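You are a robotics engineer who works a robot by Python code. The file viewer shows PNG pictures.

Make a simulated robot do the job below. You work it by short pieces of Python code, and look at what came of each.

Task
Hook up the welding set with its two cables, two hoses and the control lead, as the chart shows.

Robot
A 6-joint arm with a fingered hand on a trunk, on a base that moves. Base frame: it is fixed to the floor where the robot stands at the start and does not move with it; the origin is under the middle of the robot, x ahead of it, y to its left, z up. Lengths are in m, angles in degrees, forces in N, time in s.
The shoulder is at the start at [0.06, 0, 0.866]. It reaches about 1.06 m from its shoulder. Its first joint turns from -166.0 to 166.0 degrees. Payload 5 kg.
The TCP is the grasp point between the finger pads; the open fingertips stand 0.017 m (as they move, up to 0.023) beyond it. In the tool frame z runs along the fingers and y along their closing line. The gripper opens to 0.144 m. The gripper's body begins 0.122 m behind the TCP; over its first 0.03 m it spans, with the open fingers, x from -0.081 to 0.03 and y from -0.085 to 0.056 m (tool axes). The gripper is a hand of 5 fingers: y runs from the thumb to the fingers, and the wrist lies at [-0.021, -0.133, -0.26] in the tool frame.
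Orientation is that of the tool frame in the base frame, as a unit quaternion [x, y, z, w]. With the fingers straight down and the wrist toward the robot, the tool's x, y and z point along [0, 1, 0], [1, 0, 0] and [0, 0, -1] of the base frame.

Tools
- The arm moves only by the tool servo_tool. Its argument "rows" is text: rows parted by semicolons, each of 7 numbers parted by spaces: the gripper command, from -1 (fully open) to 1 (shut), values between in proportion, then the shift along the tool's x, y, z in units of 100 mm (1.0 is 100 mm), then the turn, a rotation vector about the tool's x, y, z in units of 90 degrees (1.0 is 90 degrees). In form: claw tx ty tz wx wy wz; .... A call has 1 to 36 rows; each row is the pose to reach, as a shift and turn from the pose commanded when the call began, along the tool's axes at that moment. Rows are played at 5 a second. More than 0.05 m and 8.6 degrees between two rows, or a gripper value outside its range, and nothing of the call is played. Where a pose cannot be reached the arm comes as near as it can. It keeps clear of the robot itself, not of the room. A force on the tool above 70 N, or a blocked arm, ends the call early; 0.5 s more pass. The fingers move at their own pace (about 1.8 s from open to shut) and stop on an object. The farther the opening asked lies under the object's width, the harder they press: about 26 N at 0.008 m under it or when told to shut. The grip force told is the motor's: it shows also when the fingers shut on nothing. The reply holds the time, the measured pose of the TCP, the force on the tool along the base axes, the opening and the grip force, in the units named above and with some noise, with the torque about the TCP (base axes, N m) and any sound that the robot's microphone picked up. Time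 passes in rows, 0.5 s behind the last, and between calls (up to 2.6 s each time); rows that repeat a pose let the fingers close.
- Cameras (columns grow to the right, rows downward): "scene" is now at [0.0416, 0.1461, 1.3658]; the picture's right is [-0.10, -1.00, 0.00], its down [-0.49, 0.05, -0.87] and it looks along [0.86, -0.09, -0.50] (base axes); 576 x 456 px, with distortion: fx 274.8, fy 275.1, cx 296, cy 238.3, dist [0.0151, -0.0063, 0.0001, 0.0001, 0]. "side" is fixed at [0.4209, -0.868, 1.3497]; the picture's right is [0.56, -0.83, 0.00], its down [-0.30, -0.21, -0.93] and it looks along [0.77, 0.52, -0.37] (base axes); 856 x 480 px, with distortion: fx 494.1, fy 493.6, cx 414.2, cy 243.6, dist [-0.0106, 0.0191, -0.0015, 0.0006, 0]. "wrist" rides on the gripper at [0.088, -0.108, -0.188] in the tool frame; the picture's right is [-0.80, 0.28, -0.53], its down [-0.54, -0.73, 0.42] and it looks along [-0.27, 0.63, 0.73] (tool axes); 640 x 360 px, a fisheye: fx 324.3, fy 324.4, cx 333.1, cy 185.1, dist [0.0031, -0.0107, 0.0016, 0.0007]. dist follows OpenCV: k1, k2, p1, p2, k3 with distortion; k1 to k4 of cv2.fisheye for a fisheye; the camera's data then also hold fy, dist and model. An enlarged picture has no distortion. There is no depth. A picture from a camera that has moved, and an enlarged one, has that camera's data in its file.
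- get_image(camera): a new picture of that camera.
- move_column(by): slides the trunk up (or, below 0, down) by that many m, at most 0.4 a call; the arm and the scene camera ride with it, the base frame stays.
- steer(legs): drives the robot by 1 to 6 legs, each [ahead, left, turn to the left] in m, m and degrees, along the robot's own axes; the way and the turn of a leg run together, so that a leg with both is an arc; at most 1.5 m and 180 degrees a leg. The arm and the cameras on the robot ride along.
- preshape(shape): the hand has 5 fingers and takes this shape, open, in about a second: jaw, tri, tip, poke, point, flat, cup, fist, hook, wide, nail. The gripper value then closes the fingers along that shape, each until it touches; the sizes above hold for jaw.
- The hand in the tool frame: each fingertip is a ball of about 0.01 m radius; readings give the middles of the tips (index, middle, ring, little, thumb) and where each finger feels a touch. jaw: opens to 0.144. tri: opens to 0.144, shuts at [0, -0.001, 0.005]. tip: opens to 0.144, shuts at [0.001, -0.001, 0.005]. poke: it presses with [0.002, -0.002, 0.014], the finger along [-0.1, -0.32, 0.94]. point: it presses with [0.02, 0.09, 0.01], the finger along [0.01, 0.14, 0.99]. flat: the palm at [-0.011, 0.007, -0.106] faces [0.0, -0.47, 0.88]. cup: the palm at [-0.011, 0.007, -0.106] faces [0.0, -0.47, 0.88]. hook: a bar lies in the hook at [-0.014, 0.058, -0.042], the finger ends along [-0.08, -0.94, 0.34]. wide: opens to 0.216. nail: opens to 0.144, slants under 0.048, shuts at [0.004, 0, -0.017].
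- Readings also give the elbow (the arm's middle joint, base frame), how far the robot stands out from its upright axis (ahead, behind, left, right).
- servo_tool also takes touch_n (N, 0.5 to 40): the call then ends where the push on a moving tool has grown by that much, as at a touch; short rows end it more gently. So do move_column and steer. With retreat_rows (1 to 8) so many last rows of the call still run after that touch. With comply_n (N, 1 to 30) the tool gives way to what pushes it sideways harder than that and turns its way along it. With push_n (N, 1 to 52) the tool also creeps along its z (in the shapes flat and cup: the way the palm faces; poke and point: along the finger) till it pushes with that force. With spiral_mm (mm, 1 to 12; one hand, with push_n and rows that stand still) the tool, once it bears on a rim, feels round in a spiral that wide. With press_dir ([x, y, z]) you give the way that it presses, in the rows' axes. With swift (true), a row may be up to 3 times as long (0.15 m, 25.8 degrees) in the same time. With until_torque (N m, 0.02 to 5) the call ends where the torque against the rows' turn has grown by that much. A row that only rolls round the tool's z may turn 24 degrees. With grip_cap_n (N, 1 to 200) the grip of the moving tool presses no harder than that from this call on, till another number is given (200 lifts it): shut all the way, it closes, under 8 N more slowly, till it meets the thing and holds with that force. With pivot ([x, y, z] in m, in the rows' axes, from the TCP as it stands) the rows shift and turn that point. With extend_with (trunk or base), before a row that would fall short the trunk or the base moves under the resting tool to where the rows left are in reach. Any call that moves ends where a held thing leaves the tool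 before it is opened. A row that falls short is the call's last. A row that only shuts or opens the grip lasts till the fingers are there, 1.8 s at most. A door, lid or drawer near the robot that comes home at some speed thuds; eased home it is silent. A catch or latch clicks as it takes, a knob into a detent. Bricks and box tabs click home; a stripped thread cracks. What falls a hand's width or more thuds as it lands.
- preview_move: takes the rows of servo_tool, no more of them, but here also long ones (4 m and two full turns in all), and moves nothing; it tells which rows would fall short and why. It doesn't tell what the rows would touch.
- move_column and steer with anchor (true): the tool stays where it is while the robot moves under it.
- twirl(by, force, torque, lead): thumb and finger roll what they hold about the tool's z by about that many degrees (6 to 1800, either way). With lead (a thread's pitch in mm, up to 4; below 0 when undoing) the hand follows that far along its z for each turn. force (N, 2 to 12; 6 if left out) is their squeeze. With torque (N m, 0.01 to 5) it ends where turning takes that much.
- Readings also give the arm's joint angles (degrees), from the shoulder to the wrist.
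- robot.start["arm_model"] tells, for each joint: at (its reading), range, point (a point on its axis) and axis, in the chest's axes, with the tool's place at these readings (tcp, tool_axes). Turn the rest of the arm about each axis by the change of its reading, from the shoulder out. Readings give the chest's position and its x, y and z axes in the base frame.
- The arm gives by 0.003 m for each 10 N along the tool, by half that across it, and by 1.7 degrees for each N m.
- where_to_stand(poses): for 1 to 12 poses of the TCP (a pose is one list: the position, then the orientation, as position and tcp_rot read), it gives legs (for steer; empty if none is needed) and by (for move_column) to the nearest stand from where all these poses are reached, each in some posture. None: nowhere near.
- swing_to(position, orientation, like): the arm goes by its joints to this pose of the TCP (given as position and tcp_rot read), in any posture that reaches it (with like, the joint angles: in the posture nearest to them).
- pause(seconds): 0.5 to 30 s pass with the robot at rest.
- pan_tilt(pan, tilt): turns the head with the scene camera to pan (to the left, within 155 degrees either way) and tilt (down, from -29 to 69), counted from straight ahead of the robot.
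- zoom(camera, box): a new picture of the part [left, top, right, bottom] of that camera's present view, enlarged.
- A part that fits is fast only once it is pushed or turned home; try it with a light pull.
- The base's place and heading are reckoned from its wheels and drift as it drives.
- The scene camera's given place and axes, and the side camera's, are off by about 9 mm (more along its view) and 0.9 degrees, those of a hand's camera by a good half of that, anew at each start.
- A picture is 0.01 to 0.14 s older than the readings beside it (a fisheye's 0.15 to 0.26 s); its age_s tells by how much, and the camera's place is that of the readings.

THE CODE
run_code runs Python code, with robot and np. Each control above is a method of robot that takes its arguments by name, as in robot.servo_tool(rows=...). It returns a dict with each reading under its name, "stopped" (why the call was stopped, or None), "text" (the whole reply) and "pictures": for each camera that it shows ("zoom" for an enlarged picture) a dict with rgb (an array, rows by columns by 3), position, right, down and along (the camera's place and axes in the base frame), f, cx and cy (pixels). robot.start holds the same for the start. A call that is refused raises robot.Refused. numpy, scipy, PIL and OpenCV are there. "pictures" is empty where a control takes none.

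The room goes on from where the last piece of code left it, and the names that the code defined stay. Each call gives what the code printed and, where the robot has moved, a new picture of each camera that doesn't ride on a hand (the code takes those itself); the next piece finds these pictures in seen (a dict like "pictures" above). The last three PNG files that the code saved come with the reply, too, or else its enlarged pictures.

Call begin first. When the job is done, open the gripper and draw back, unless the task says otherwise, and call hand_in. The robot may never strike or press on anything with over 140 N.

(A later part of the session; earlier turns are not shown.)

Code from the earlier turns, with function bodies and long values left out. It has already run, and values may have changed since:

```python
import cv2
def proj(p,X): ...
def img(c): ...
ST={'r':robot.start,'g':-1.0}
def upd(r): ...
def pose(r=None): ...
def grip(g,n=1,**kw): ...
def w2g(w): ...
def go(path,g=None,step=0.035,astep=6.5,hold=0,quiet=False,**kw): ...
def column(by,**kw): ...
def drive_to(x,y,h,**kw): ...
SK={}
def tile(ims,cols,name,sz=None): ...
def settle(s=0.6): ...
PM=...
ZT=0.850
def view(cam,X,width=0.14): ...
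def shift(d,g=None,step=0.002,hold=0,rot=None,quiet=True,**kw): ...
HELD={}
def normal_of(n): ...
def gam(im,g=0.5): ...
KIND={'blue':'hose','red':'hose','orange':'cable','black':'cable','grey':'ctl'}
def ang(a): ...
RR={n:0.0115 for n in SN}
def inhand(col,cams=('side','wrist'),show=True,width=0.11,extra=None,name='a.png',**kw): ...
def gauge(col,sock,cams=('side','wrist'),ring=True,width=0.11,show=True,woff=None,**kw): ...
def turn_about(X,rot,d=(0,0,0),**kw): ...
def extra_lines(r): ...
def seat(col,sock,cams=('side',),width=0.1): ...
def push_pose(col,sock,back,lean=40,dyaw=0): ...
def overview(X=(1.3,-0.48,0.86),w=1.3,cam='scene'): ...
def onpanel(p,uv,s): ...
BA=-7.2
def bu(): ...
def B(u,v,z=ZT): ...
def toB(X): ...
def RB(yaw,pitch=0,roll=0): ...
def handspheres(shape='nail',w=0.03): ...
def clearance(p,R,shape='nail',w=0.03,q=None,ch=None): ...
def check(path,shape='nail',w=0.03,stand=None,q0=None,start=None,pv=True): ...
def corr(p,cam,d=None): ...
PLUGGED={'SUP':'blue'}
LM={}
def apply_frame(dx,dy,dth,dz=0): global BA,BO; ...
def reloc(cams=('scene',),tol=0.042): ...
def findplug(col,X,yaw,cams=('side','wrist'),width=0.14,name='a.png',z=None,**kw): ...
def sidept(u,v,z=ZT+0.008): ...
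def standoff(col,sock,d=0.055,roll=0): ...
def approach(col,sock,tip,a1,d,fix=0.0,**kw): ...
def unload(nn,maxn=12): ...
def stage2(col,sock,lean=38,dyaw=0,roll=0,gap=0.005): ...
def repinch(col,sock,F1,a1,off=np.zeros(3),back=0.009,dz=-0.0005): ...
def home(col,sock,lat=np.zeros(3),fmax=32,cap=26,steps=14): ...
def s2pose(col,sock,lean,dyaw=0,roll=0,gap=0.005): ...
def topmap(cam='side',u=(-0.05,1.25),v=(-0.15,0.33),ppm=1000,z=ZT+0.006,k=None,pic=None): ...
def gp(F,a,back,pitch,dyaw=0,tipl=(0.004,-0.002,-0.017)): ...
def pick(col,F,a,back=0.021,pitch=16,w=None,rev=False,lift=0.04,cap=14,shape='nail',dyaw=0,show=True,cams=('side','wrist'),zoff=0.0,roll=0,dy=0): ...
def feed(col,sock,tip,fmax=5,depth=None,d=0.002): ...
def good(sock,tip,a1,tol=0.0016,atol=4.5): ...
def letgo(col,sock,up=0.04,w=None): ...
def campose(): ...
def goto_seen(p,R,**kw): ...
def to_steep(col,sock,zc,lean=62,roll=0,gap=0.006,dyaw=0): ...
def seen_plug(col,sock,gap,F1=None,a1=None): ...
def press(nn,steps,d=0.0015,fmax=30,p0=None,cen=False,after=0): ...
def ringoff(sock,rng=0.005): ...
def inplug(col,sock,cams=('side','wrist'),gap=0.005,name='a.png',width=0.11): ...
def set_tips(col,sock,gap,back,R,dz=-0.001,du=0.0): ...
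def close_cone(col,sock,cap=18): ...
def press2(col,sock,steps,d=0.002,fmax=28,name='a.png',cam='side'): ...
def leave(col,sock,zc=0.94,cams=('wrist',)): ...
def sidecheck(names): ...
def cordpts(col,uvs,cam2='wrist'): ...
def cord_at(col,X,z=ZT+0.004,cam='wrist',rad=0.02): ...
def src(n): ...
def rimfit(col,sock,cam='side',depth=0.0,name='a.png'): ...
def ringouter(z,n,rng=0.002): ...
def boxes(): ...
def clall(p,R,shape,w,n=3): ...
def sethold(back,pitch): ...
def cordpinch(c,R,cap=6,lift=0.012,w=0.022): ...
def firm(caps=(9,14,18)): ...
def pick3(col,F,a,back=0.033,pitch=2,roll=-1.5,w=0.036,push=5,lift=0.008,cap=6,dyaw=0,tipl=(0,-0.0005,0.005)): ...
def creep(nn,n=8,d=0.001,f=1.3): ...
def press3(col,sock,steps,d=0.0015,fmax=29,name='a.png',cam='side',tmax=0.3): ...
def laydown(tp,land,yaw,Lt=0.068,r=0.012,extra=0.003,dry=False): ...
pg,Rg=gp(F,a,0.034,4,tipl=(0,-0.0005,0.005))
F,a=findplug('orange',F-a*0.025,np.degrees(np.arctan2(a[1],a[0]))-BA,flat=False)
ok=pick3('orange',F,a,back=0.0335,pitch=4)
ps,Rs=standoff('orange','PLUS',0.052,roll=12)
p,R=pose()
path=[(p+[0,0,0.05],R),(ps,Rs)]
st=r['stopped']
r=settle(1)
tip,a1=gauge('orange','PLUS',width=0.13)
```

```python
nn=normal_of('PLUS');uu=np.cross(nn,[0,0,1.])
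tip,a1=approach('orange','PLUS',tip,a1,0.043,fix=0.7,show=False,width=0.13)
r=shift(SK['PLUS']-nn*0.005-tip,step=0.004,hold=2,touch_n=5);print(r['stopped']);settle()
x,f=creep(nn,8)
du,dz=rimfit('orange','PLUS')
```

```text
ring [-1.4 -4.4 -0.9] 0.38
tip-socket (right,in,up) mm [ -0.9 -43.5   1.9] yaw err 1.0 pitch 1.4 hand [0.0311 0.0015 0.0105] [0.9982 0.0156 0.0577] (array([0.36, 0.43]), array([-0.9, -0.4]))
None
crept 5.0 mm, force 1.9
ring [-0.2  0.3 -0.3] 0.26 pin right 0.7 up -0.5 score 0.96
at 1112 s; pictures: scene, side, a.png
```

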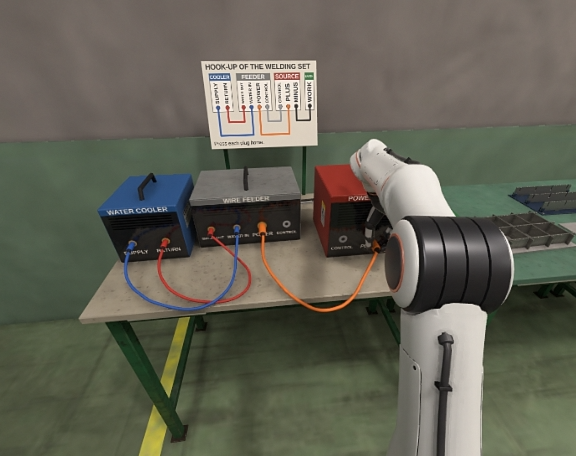

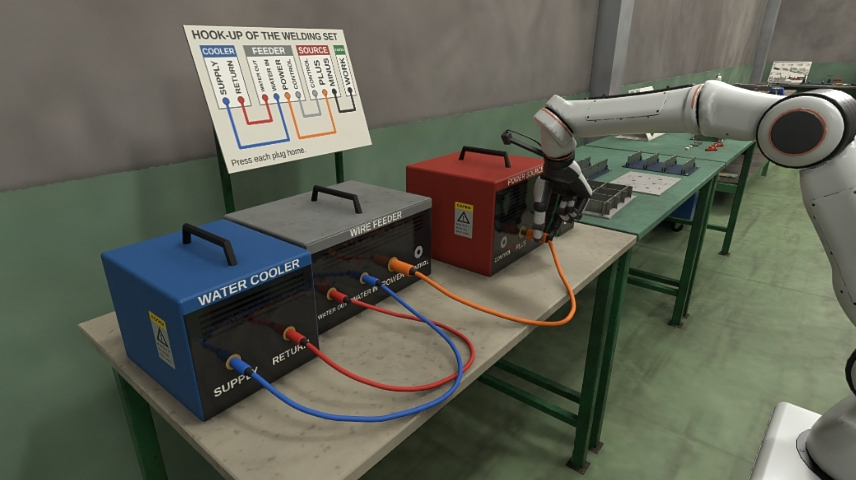

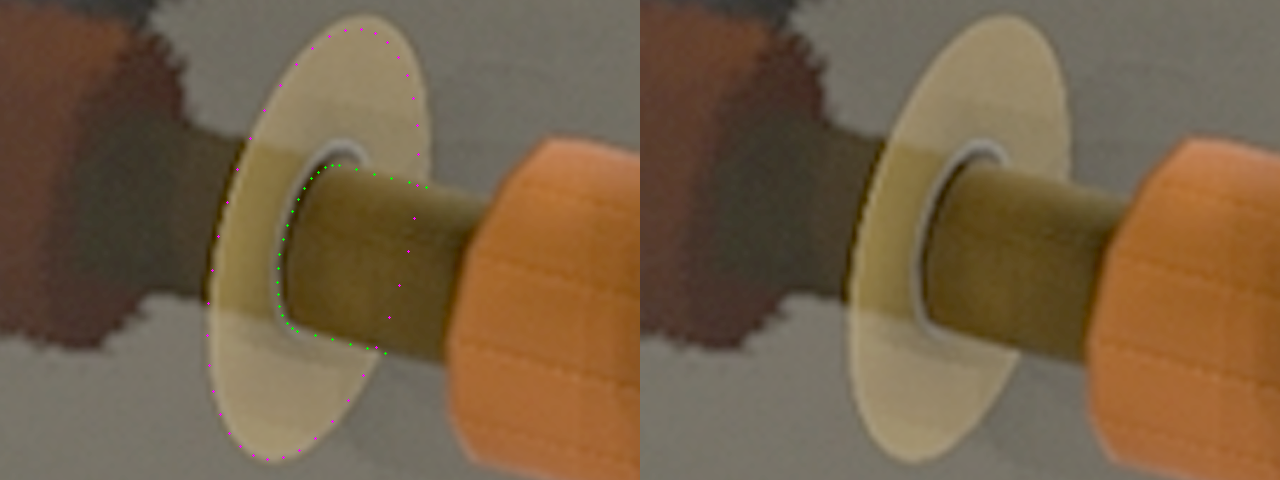

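```python
for s_ in ('POW','PLUS','MINUS','WORK'): print(s_,RR[s_],end=' ')
shift(-nn*0.001,step=0.001,hold=1);shift([0,0,0.0008],step=0.001,hold=1)
x,f=creep(nn,4,f=3.2)
if f<3.2:
    sn=press(nn,10,d=0.002,fmax=12.5,cen=True);print('snap',sn,ST['r']['fingertips'])
tile([gam(view('side',SK['PLUS']-nn*0.02,0.11)['rgb'],0.6),gam(view('side',SK['PLUS']+[0,0,0.09],0.35)['rgb'],0.6)],2,'a.png')
```

```text
POW 0.0155 PLUS 0.0155 MINUS 0.0155 WORK 0.0155 crept 4.0 mm, force 1.0
2:(1 -2.6 -2) 4:(1 -6.0 -1) 5:(1 -4.6 -1) 8:(-1 -4.4 -0) 9:(0 -4.7 -0) 10:(-0 -8.3 -1) 11:(1 -11.8 -0) 12:(0 -15.3 -0) T [-0.07, 0.01, 0.02] tips [ 12  17   6  -1 -22   4]
snap False [[0.012, 0.0167, 0.0057], [-0.0124, 0.017, 0.0058], [-0.0363, -0.0056, -0.093], [-0.0522, -0.0081, -0.0993], [-0.001, -0.0221, 0.0036]]
at 1126 s; pictures: scene, side, a.png
```

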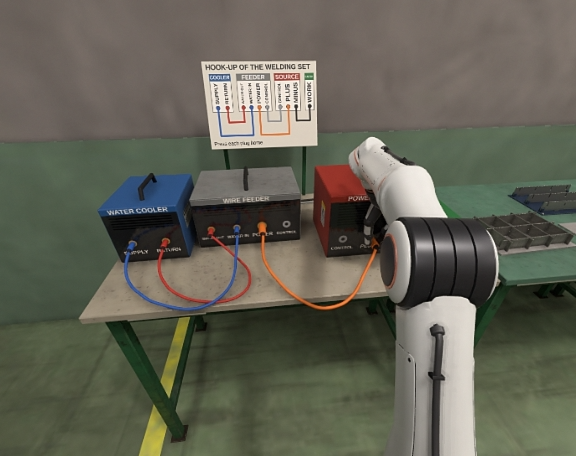

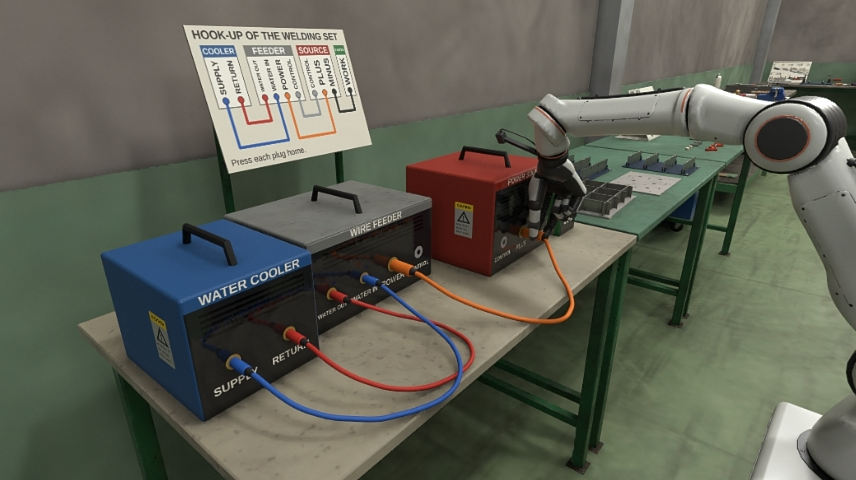

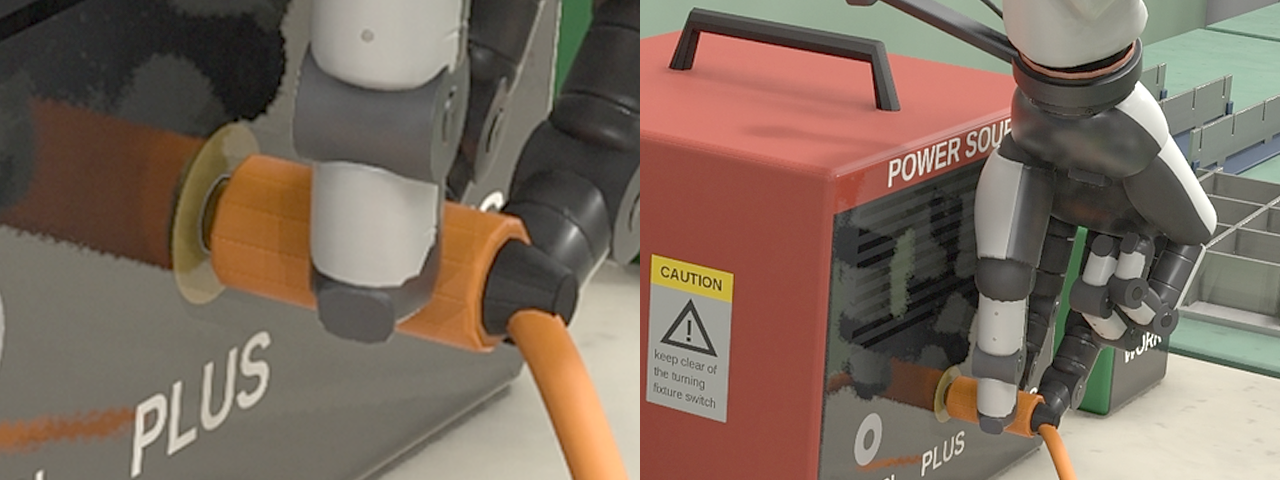

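```python
letgo('orange','PLUS',w=0.038)
shift(-nn*0.05+[0,0,0.015],step=0.01);settle()
upd(robot.preshape(shape='tip'));grip(w2g(0.034),3);settle(1);ST['cmd']=pose()
F1,a1,off=inplug('orange','PLUS',gap=0.0045,width=0.14,name='b.png')
R2=to_steep('orange','PLUS',0.76,gap=0.0045)
set_tips('orange','PLUS',0.0045,0.0125,R2,dz=-0.003,du=-0.001)
tile([HELD['i1'],gam(view('side',SK['PLUS']-nn*0.04,0.14)['rgb'],0.6)],2,'a.png')
```

```text
ring [ 0.9 -4.   0. ] 0.21 face [-0.2 -4.5  0.4] rear [  0.  -54.5  -0.6] (array([0.26, 0.4 ]), array([-0.3, -0. ]))
[0.838 0.085 0.991] [  4.  -0. 110. -65.  52. 111.] min|j6| 52 maxj4 110 (0.075, 'index', 'source') 
every row is in reach
[1.2792, -1.1818, 0.7605] None
[0.838 0.095 0.971] [  6. -12. 113. -76.  38. 138.] min|j6| 38 maxj4 113 (0.064, 'index', 'source') 
[0.838 0.105 0.944] [  5. -10. 115. -82.  37. 146.] min|j6| 37 maxj4 115 (0.054, 'index', 'source') 
[0.838 0.12  0.926] [  5.  -7. 114. -86.  36. 151.] min|j6| 36 maxj4 114 (0.039, 'index', 'source') 
every row is in reach
ring [ 0.2 -3.4  0. ] 0.18
tcp-target [-0.2  1.3 -0.1]
at 1150 s; pictures: scene, side, b.png, a.png
```

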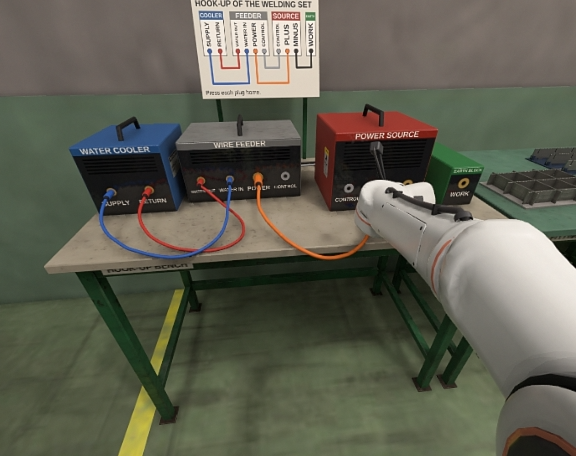

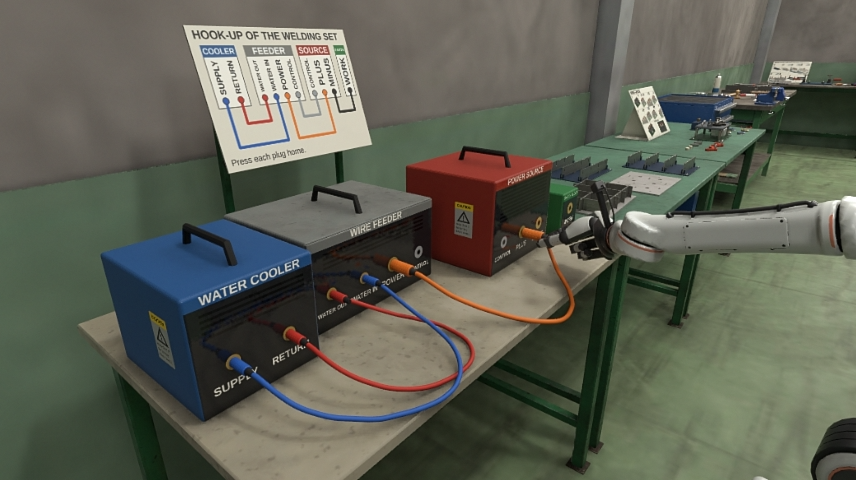

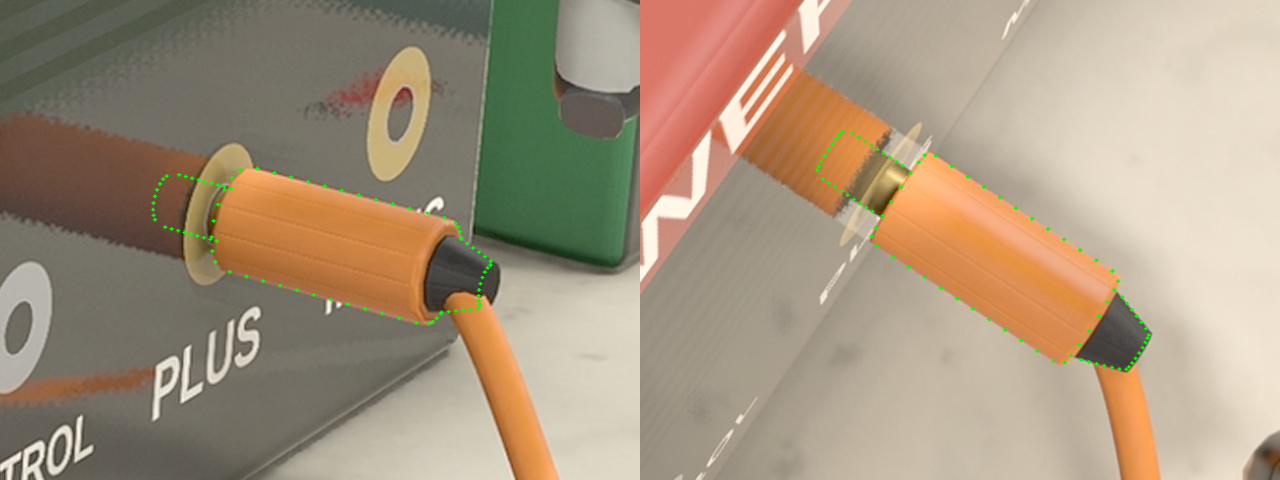

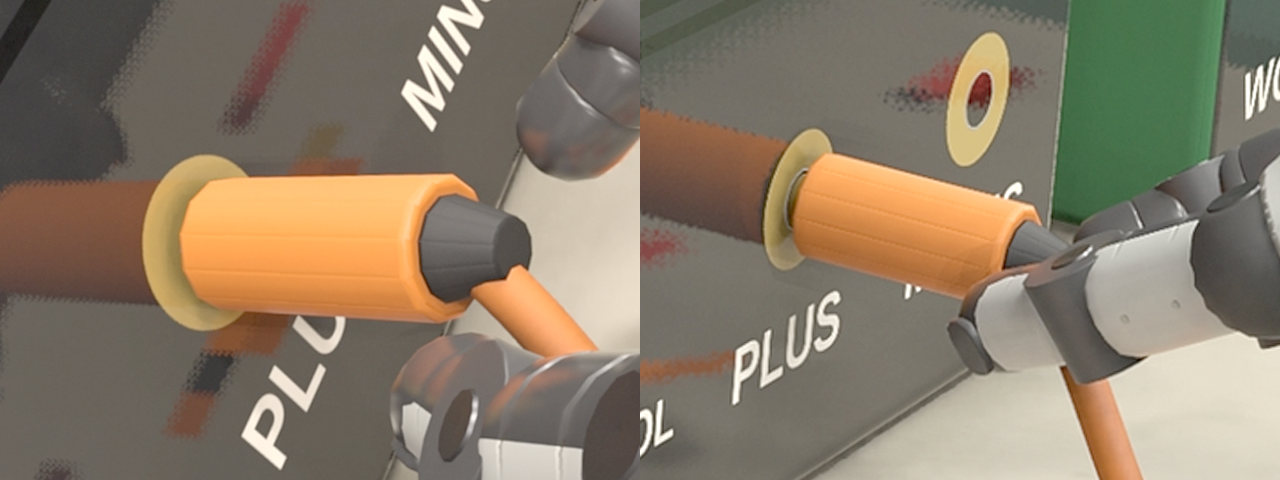

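```python
RR.update({s_:0.0163 for s_ in ('POW','PLUS','MINUS','WORK')})
shift(-nn*0.004+[0,0,0.0015],step=0.002,hold=1)
close_cone('orange','PLUS',cap=7)
tile([HELD['i2'],HELD['i3']],2,'a.png')
```

```text
closed F -0.0 -2.2 0.1 7.4 [  1  11   6  -1 -14   4] [[0.0047, 0.004, 0.0069], None, None, None, [0.0049, -0.0073, 0.0075]]
at 1154 s; pictures: scene, side, a.png
```

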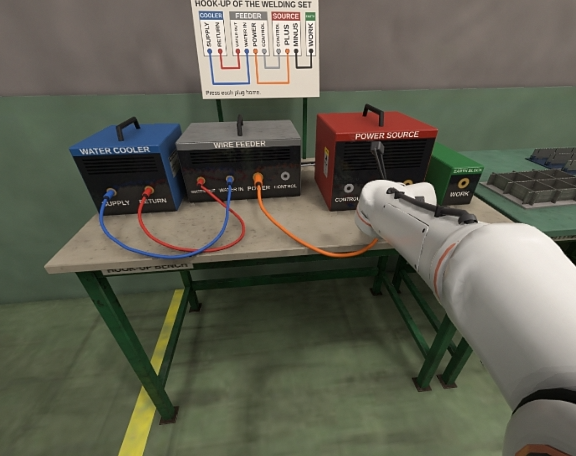

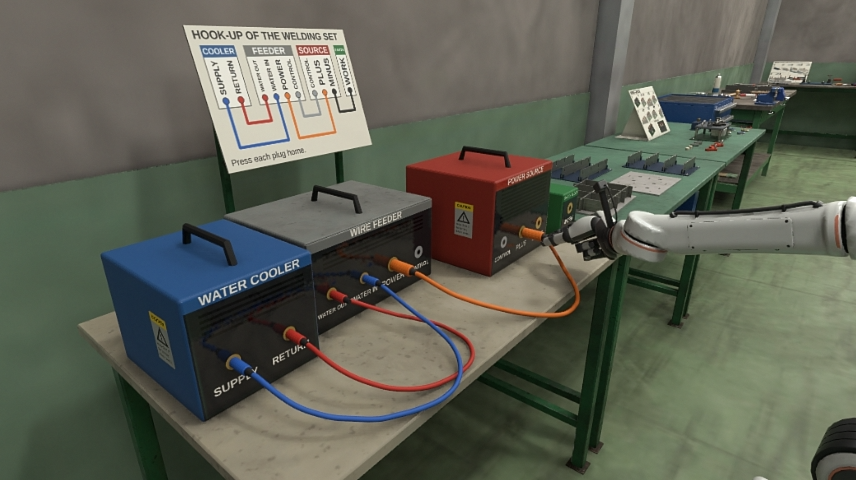

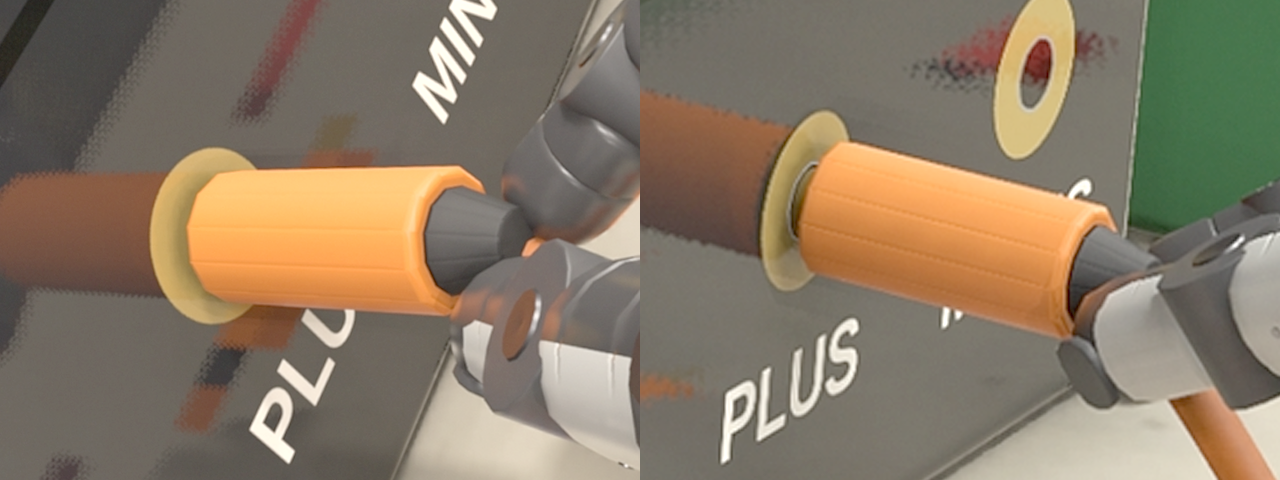

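```python
r=grip(1,3,grip_cap_n=11);print(r['grasp_force'],r['wrist_force'],r.get('touch'))
ok=press2('orange','PLUS',12,d=0.0018);print(ok)
```

```text
10.3 [-0.6, -1.4, 0.5] [[0.0046, 0.0041, 0.0076], None, None, None, [0.0048, -0.0073, 0.0074]]
-1:(-1 -5.6 -0) T [-0.02, -0.01, -0.01] tips [  1  11   6  -2 -14   5]
0:(-1 -8.7 -0) T [-0.03, 0.05, -0.02] tips [  1  11   6  -2 -14   5]
2:(-0 -11.5 0) T [-0.08, 0.05, -0.02] tips [  1  11   6  -2 -14   5]
1:(-1 -13.9 0) T [-0.05, 0.0, 0.02] tips [  1  11   6  -2 -14   5]
0:(-1 -14.8 0) T [-0.07, 0.01, 0.0] tips [  1  11   6  -1 -16   5]
2:(-1 -15.7 0) T [-0.05, 0.01, -0.03] tips [  1  11   6  -1 -16   5]
1:(-2 -18.1 -0) T [-0.06, 0.04, 0.02] tips [  1  11   6  -1 -14   4]
1:(-2 -19.9 -0) T [-0.06, 0.03, 0.03] tips [  1  11   6  -1 -14   4]
1:(-2 -23.3 0) T [-0.08, 0.02, 0.0] tips [  1  11   6  -2 -15   5]
0:(-2 -28.6 0) T [-0.07, 0.01, 0.04] tips [  1  11   6  -2 -15   5]
False
at 1165 s; pictures: scene, side, a.png
```

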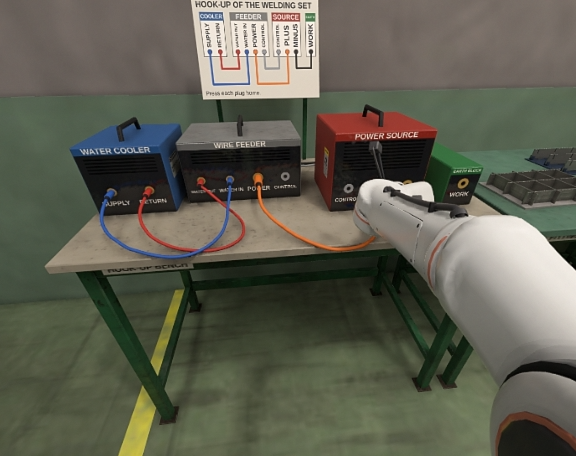

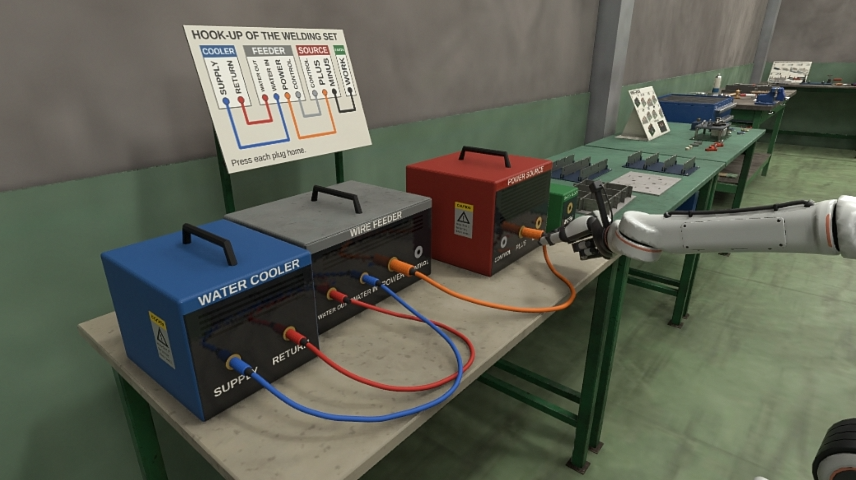

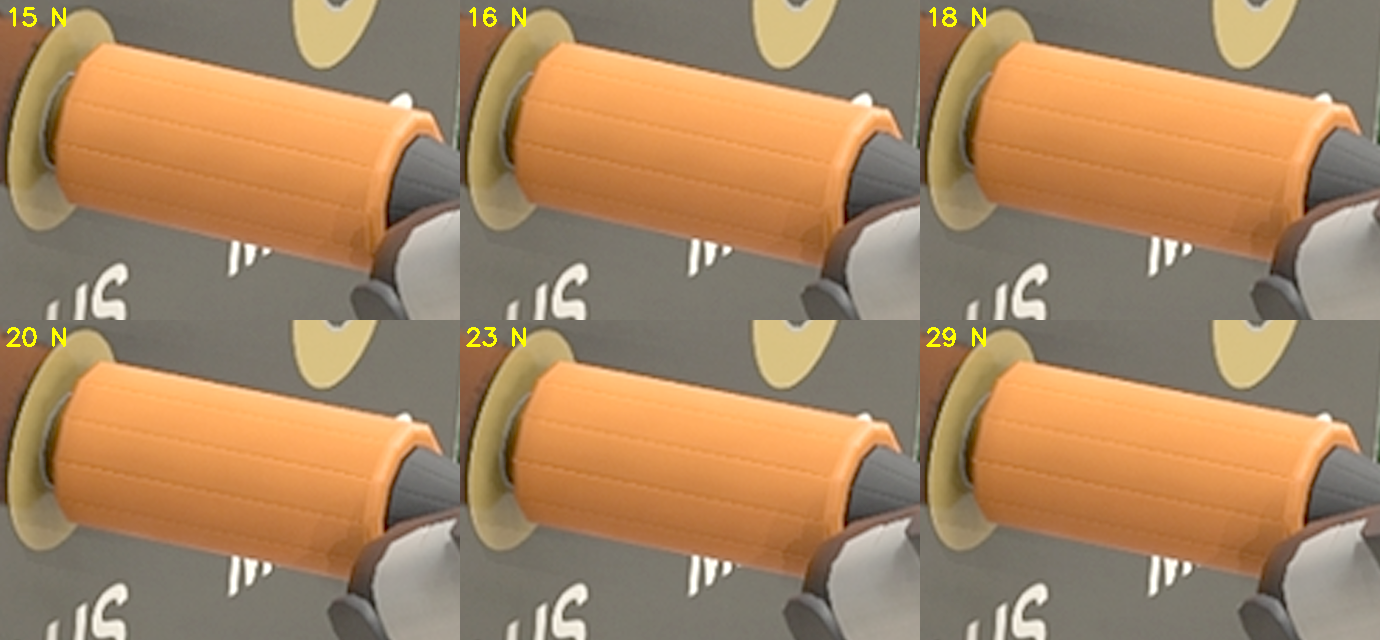

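```python
def fm(r=None):
    r=r or ST['r'];f=np.array(r.get('mean force',r['wrist_force']));return np.array([f@uu,f@nn,f[2]])
r=shift(-nn*0.004,step=0.001,hold=2);print(fm())
for k in range(5):
    f=fm(settle(1));print(f)
    if abs(f[0])<0.4 and abs(f[2]+0.3)<0.5: break
    r=shift(uu*np.clip(f[0]*0.0005,-0.001,0.001)+[0,0,np.clip((f[2]+0.3)*0.0004,-0.001,0.001)],step=0.001,hold=1)
ok=False;ims=[]
for k in range(7):
    ok=press(nn,1,d=0.0013,fmax=28);f=fm()
    im=np.ascontiguousarray(gam(view('side',SK['PLUS']-nn*0.025,0.09)['rgb'],0.6)[80:400,100:560]);cv2.putText(im,'%.0f N'%-f[1],(5,25),0,0.8,(255,255,0),2);ims.append(im)
    if ok or -f[1]>27: break
    if abs(f[0])>0.7: shift(uu*np.clip(f[0]*0.0004,-0.0006,0.0006),step=0.001,hold=1)
if ok: PLUGGED['PLUS']='orange';unload(nn)
tile(ims[-6:],3,'a.png');print(ok)
```

```text
[ -1.5114 -22.281    0.    ]
[ -1.4912 -22.1075   0.17  ]
[  0.5578 -21.4579   0.18  ]
[ -0.3191 -21.1868  -0.08  ]
0:(-1 -23.7 0) T [-0.05, 0.0, 0.04] tips [  2  10   7  -2 -15   5]
0:(-0 -24.1 -0) T [-0.1, 0.03, 0.06] tips [  2  10   7   0 -15   5]
0:(-0 -26.2 0) T [-0.09, -0.01, 0.03] tips [  2  10   7   0 -15   5]
3:(-1 -24.2 -0)['heard: snap'] T [-0.12, 0.02, 0.04] tips [  2  10   7  -1 -16   4]
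True
at 1180 s; pictures: scene, side, a.png
```

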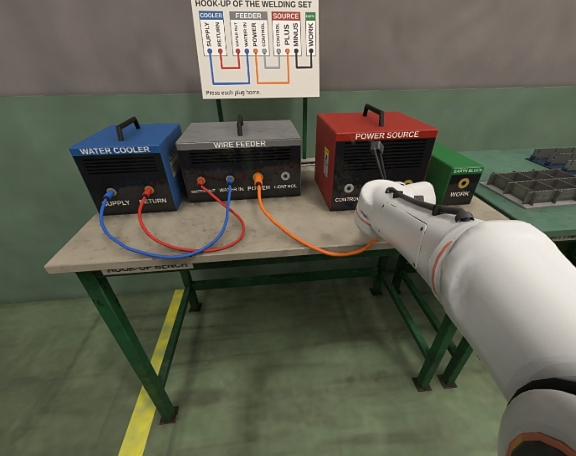

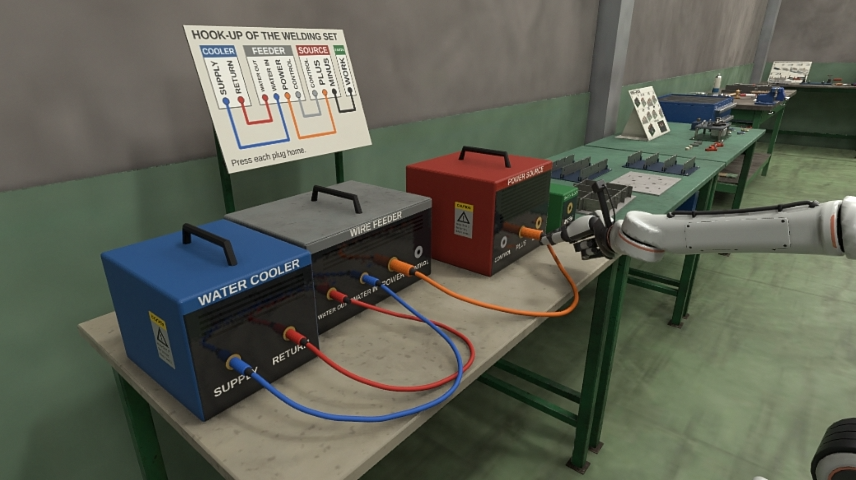

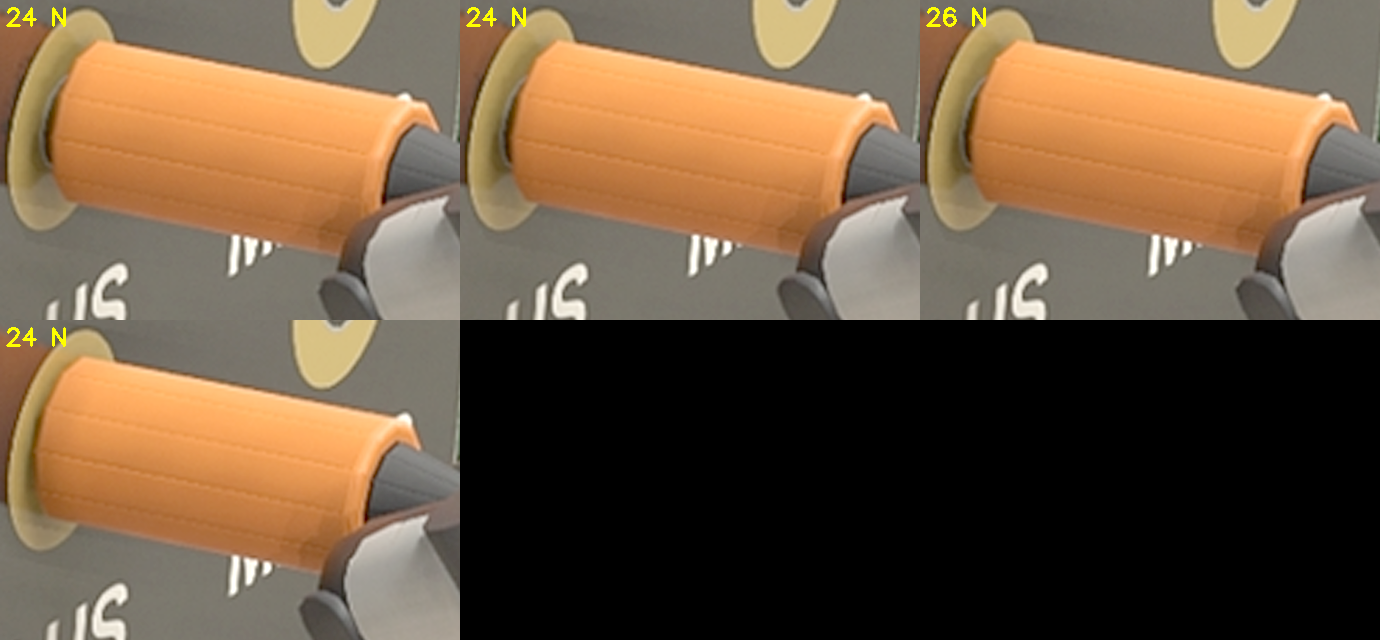

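```python
leave('orange','PLUS')
path=[(B(0.85,0.0,1.08),RB(120,10)),(B(0.92,-0.08,1.12),RB(175,0))];check(path,'tip');go(path,step=0.03,astep=6,quiet=True);r=settle()
sidecheck(['CF','CS','MINUS','WORK'])
r=column(0.4);print(r['text'][:400]);settle();ST['cmd']=pose()
upd(robot.pan_tilt(pan=0,tilt=40));settle()
P=corr(img('scene'),'scene');print(toB(P['position']))
tile([gam(view('scene',B(0.85,0.55,0.86),0.7)['rgb'],0.6),gam(view('scene',B(0.25,0.55,0.86),0.7)['rgb'],0.6)],2,'a.png')
```

```text
[1.2784, -1.1817, 0.907] None
[0.85 0.   1.08] [ 14.  -6.  92. -42.  73.  32.] min|j6| 30 maxj4 124 (0.085, 'thumb', 'cord PLUS') 
[ 0.92 -0.08  1.12] [ 40.  -4.  83.  -2.  85. -63.] min|j6| 68 maxj4 92 (0.152, 'index', 'source') 
every row is in reach
CF [ 0.4 -0.   0.7] 0.5 | CS [ 0.3 -0.   0.8] 0.49 | MINUS [-0.1  0.4  0.1] 0.38 | WORK [ 0.2 -0.7  0.1] 0.37 | 
[1.2798, -1.1821, 1.1786] None
clock: 1196.2
position: [1.6048, -0.7211, 1.3948]
tcp_rot: [0.106, 0.994, -0.001, 0.002]
wrist_force: [-0.5, 0.1, 0.4]
torque: [0.01, -0.01, -0.02]
grip_width: 0.0366
grasp_force: 0.0
shape: tip
fingertips: [[0.0001, 0.0276, 0.006], [-0.0126, -0.0055, -0.0668], [-0.0352, -0.0097, -0.0789], [-0.0524, -0.0117, -0.0874], [-0.0002, -0.0292, 0.0039]]
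joint angles: [40.0, -4.3, 0.0, 82.7, -2.5, 85.4, -6
[ 0.5039 -0.5448  1.6617]
at 1198 s; pictures: scene, side, a.png
```

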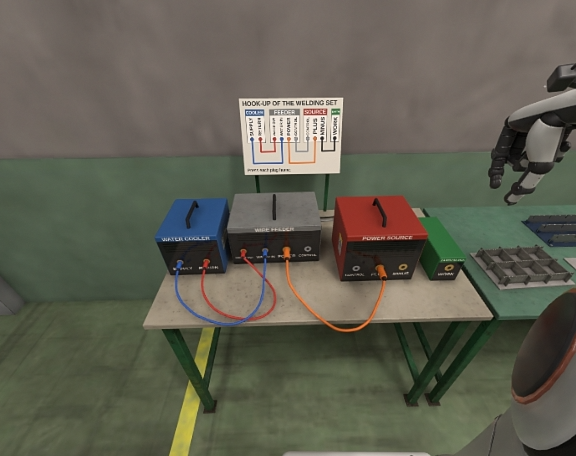

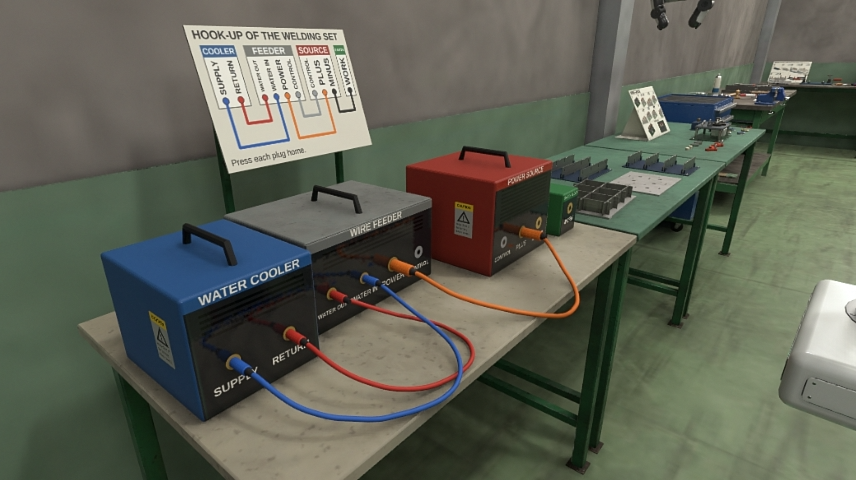

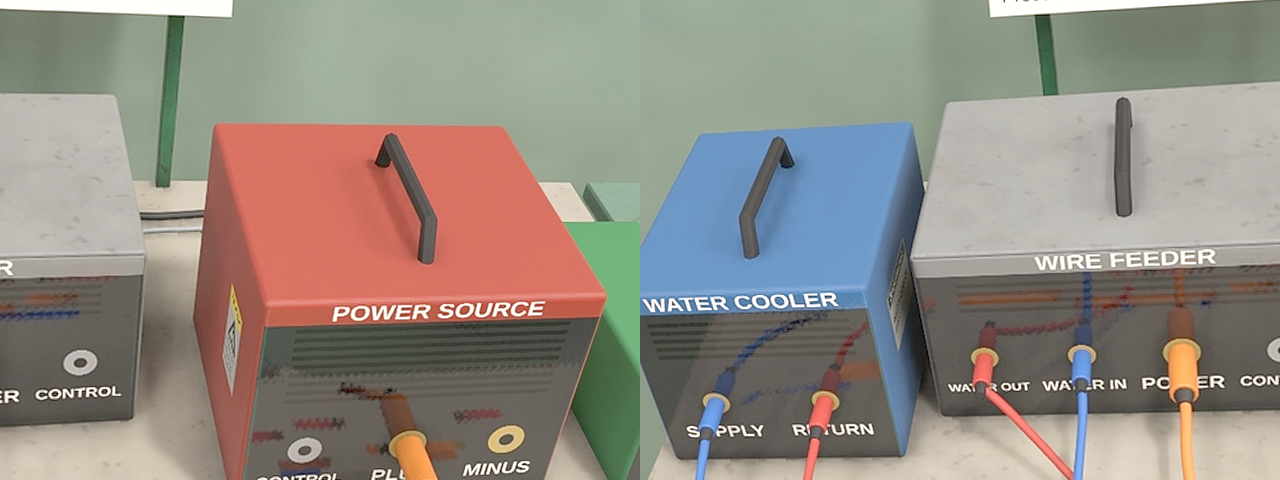

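```python
ims=[]
route=[(0.66,-0.58),(0.1,-0.56),(-0.45,-0.45),(-0.5,0.0),(-0.48,0.3)]
for pan,tilt in ((95,45),(55,35)):
    upd(robot.pan_tilt(pan=pan,tilt=tilt));settle(0.5);P=corr(img('scene'),'scene');im=np.ascontiguousarray(gam(P['rgb'],0.7)).copy()
    for k,st in enumerate(route[1:]):
      for t in np.linspace(0,2*np.pi,40):
        X=B(*st,0)+[0.33*np.cos(t),0.33*np.sin(t),0]
        if (X-P['position'])@P['along']>0.2:
            u=proj(P,X);cv2.circle(im,(int(u[0]),int(u[1])),1,(255,255,0),-1)
    ims.append(cv2.resize(im,None,fx=1.35,fy=1.35))
tile(ims,2,'a.png')
```

```text
at 1203 s; pictures: scene, side, a.png
```

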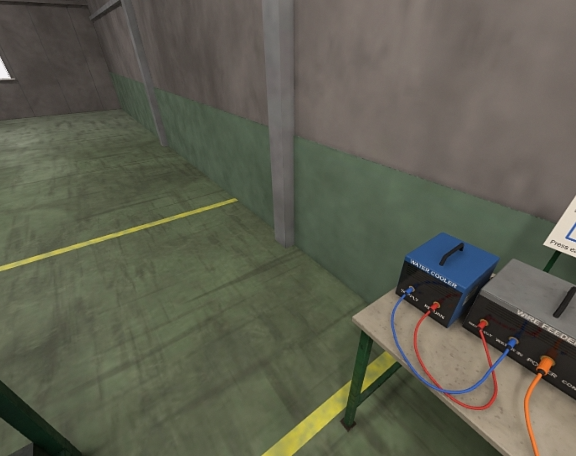

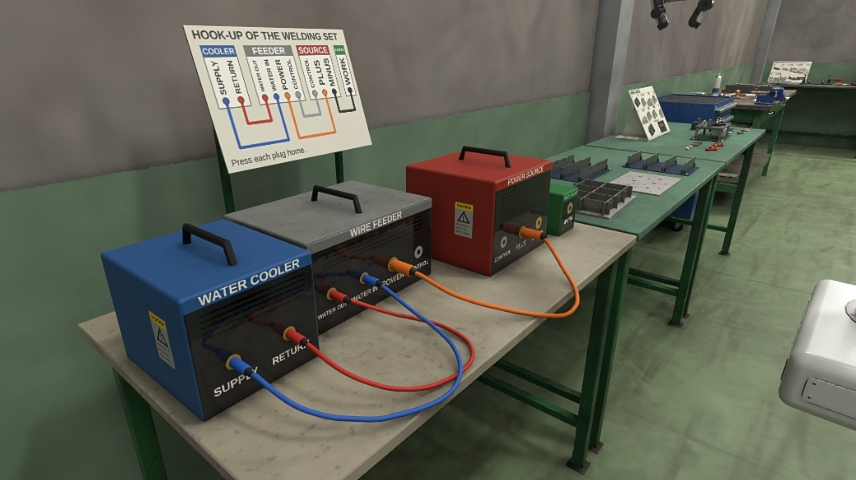

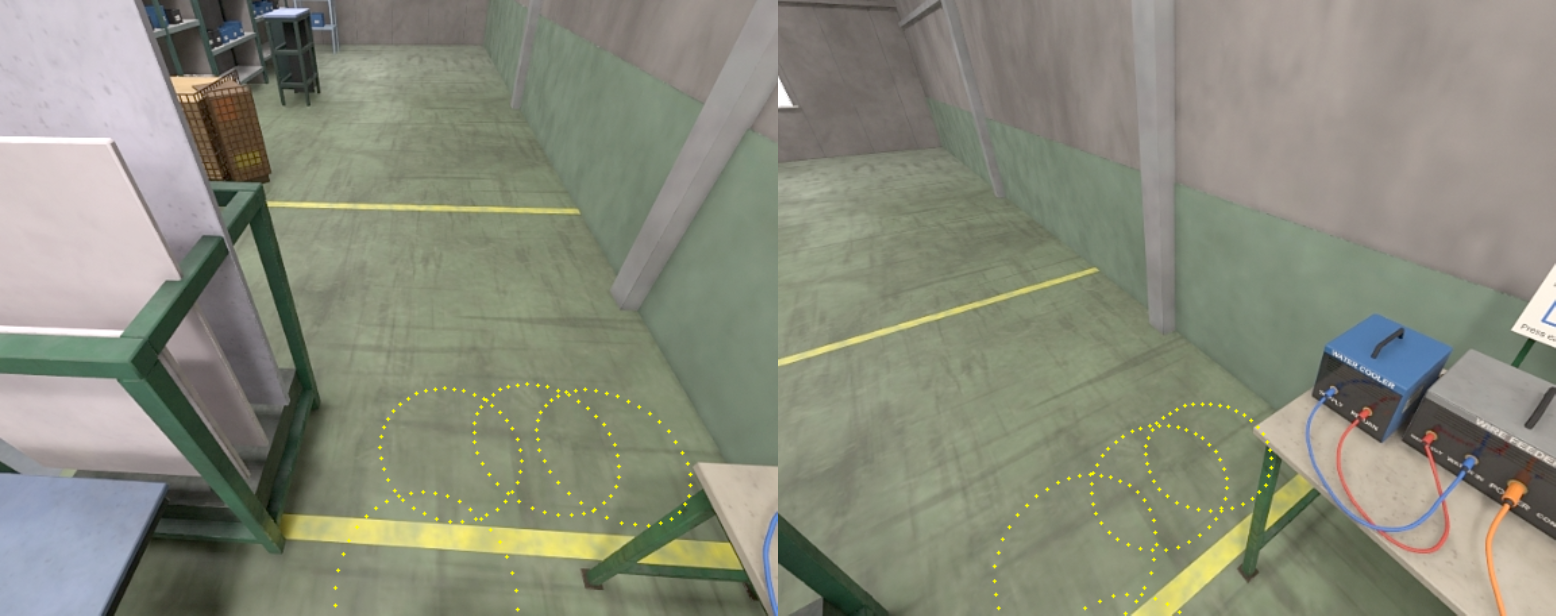

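```python
def drive_b(u,v,h=None,**kw):
    S=B(u,v,0);H=ST['r']['robot x, y, heading'][2] if h is None else h+BA
    r=drive_to(S[0],S[1],H,**kw);settle();ST['cmd']=pose();X,Y,H=ST['r']['robot x, y, heading'];print('at',toB([X,Y,0])[:2].round(3),round(H-BA,1),'hand',toB(pose()[0]).round(3));return r
drive_b(0.1,-0.55);drive_b(-0.5,-0.45,15);drive_b(-0.52,0.33)
upd(robot.pan_tilt(pan=5,tilt=45));settle()
```

```text
[0.7388, -1.09, 81.4] None
at [ 0.106 -0.553] 88.4 hand [ 0.367 -0.051  1.396]
[0.1458, -0.9037, 10.4] None
at [-0.505 -0.44 ] 17.5 hand [ 0.055 -0.525  1.396]
[0.2327, -0.1362, 10.4] None
at [-0.513  0.332] 17.4 hand [0.04  0.245 1.396]
at 1221 s; pictures: scene, side
```

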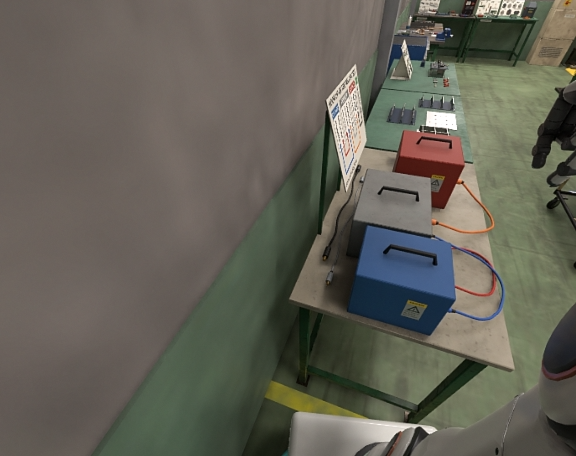

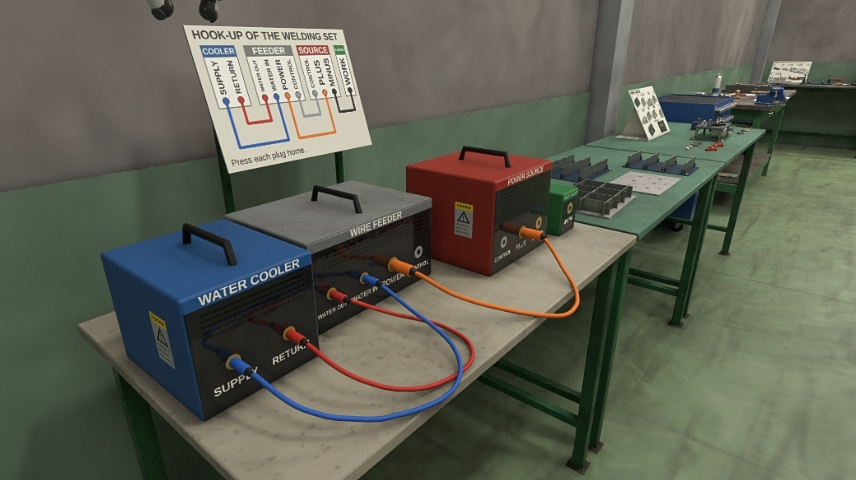

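```python
print({k:toB(v).round(3) for k,v in LM.items()})
def drawboxes(z,names=None):
    im=np.ascontiguousarray(gam(z['rgb'],0.65)).copy()
    for bn,c,M,hs in boxes():
        if bn.startswith(('plug','cord','wall')) or 'handle' in bn: continue
        if bn=='table': c=B(0.59,0.34,ZT-0.01);hs=np.array([0.59,0.34,0.01])
        cs=[c+(np.array(s)*hs)@M for s in [(a,b,d) for a in(-1,1) for b in(-1,1) for d in(-1,1)]]
        for i in range(8):
            for j in (1,2,4):
                if i&j==0:
                    for t in np.linspace(0,1,25):
                        X=cs[i]+(cs[i|j]-cs[i])*t
                        if (X-z['position'])@z['along']>0.05:
                            u=proj(z,X)
                            if abs(u).max()<3000: cv2.circle(im,(int(round(u[0])),int(round(u[1]))),1,(255,255,0),-1)
    return im
z1=view('scene',B(0.2,0.5,0.92),0.7);z2=view('scene',B(0.65,0.57,0.9),0.5)
tile([drawboxes(z1),gam(z1['rgb'],0.65),drawboxes(z2),gam(z2['rgb'],0.65)],2,'a.png')
```

```text
{}
at 1221 s; pictures: a.png
```

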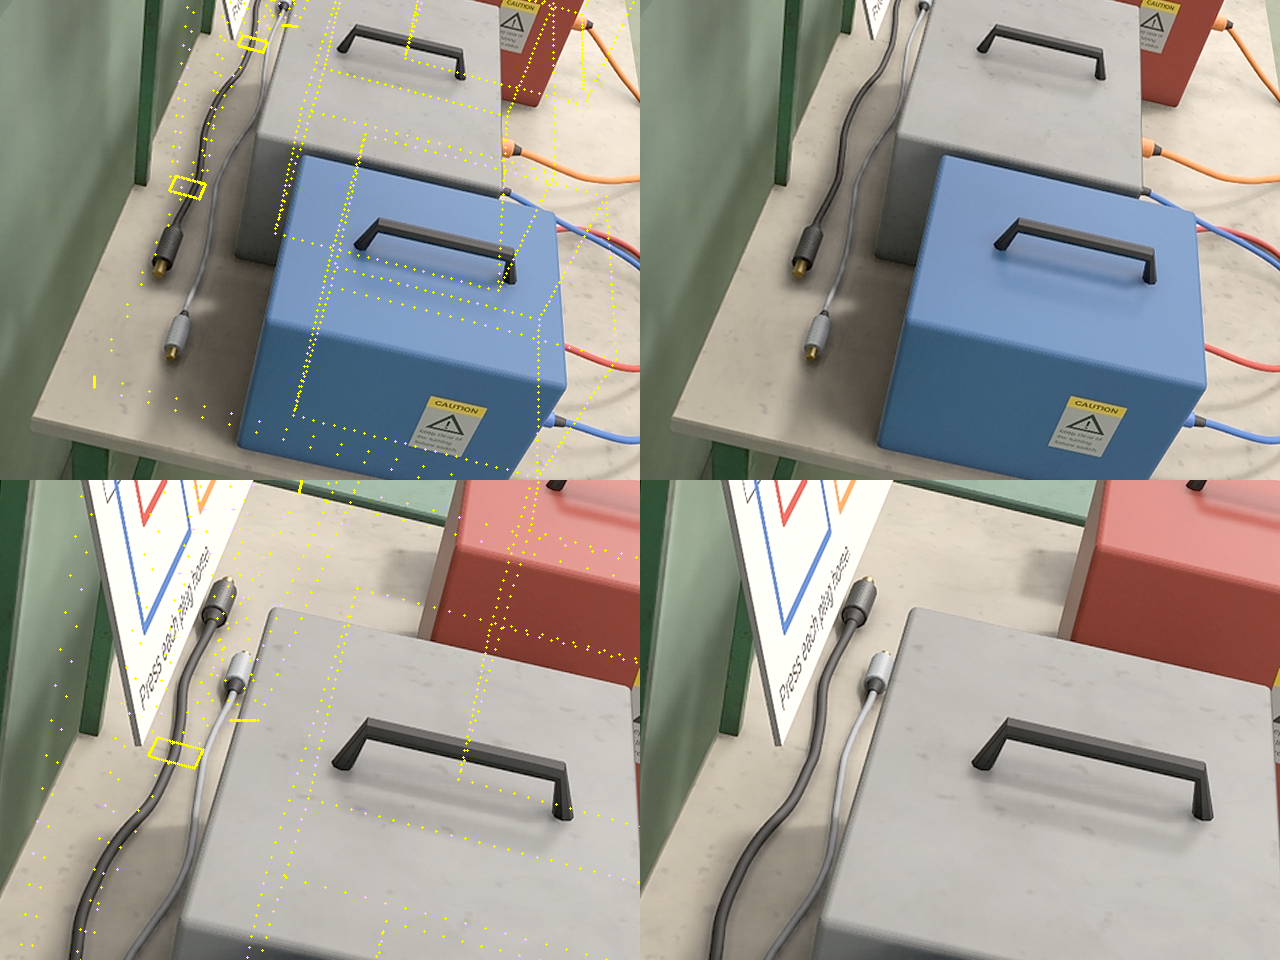

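```python
def cone_end(s): m=PM[KIND[PLUGGED[s]]];return SK[s]-normal_of(s)*(m['L']+0.012)
U,V=bu()
pts=[cone_end('SUP'),cone_end('POW'),cone_end('PLUS'),B(0,0,ZT)]
zs=[view('scene',X+V*0.05-U*0.025,0.2) for X in pts]
tile([gam(z['rgb'],0.65) for z in zs],2,'a.png')
```

```text
at 1221 s; pictures: a.png
```

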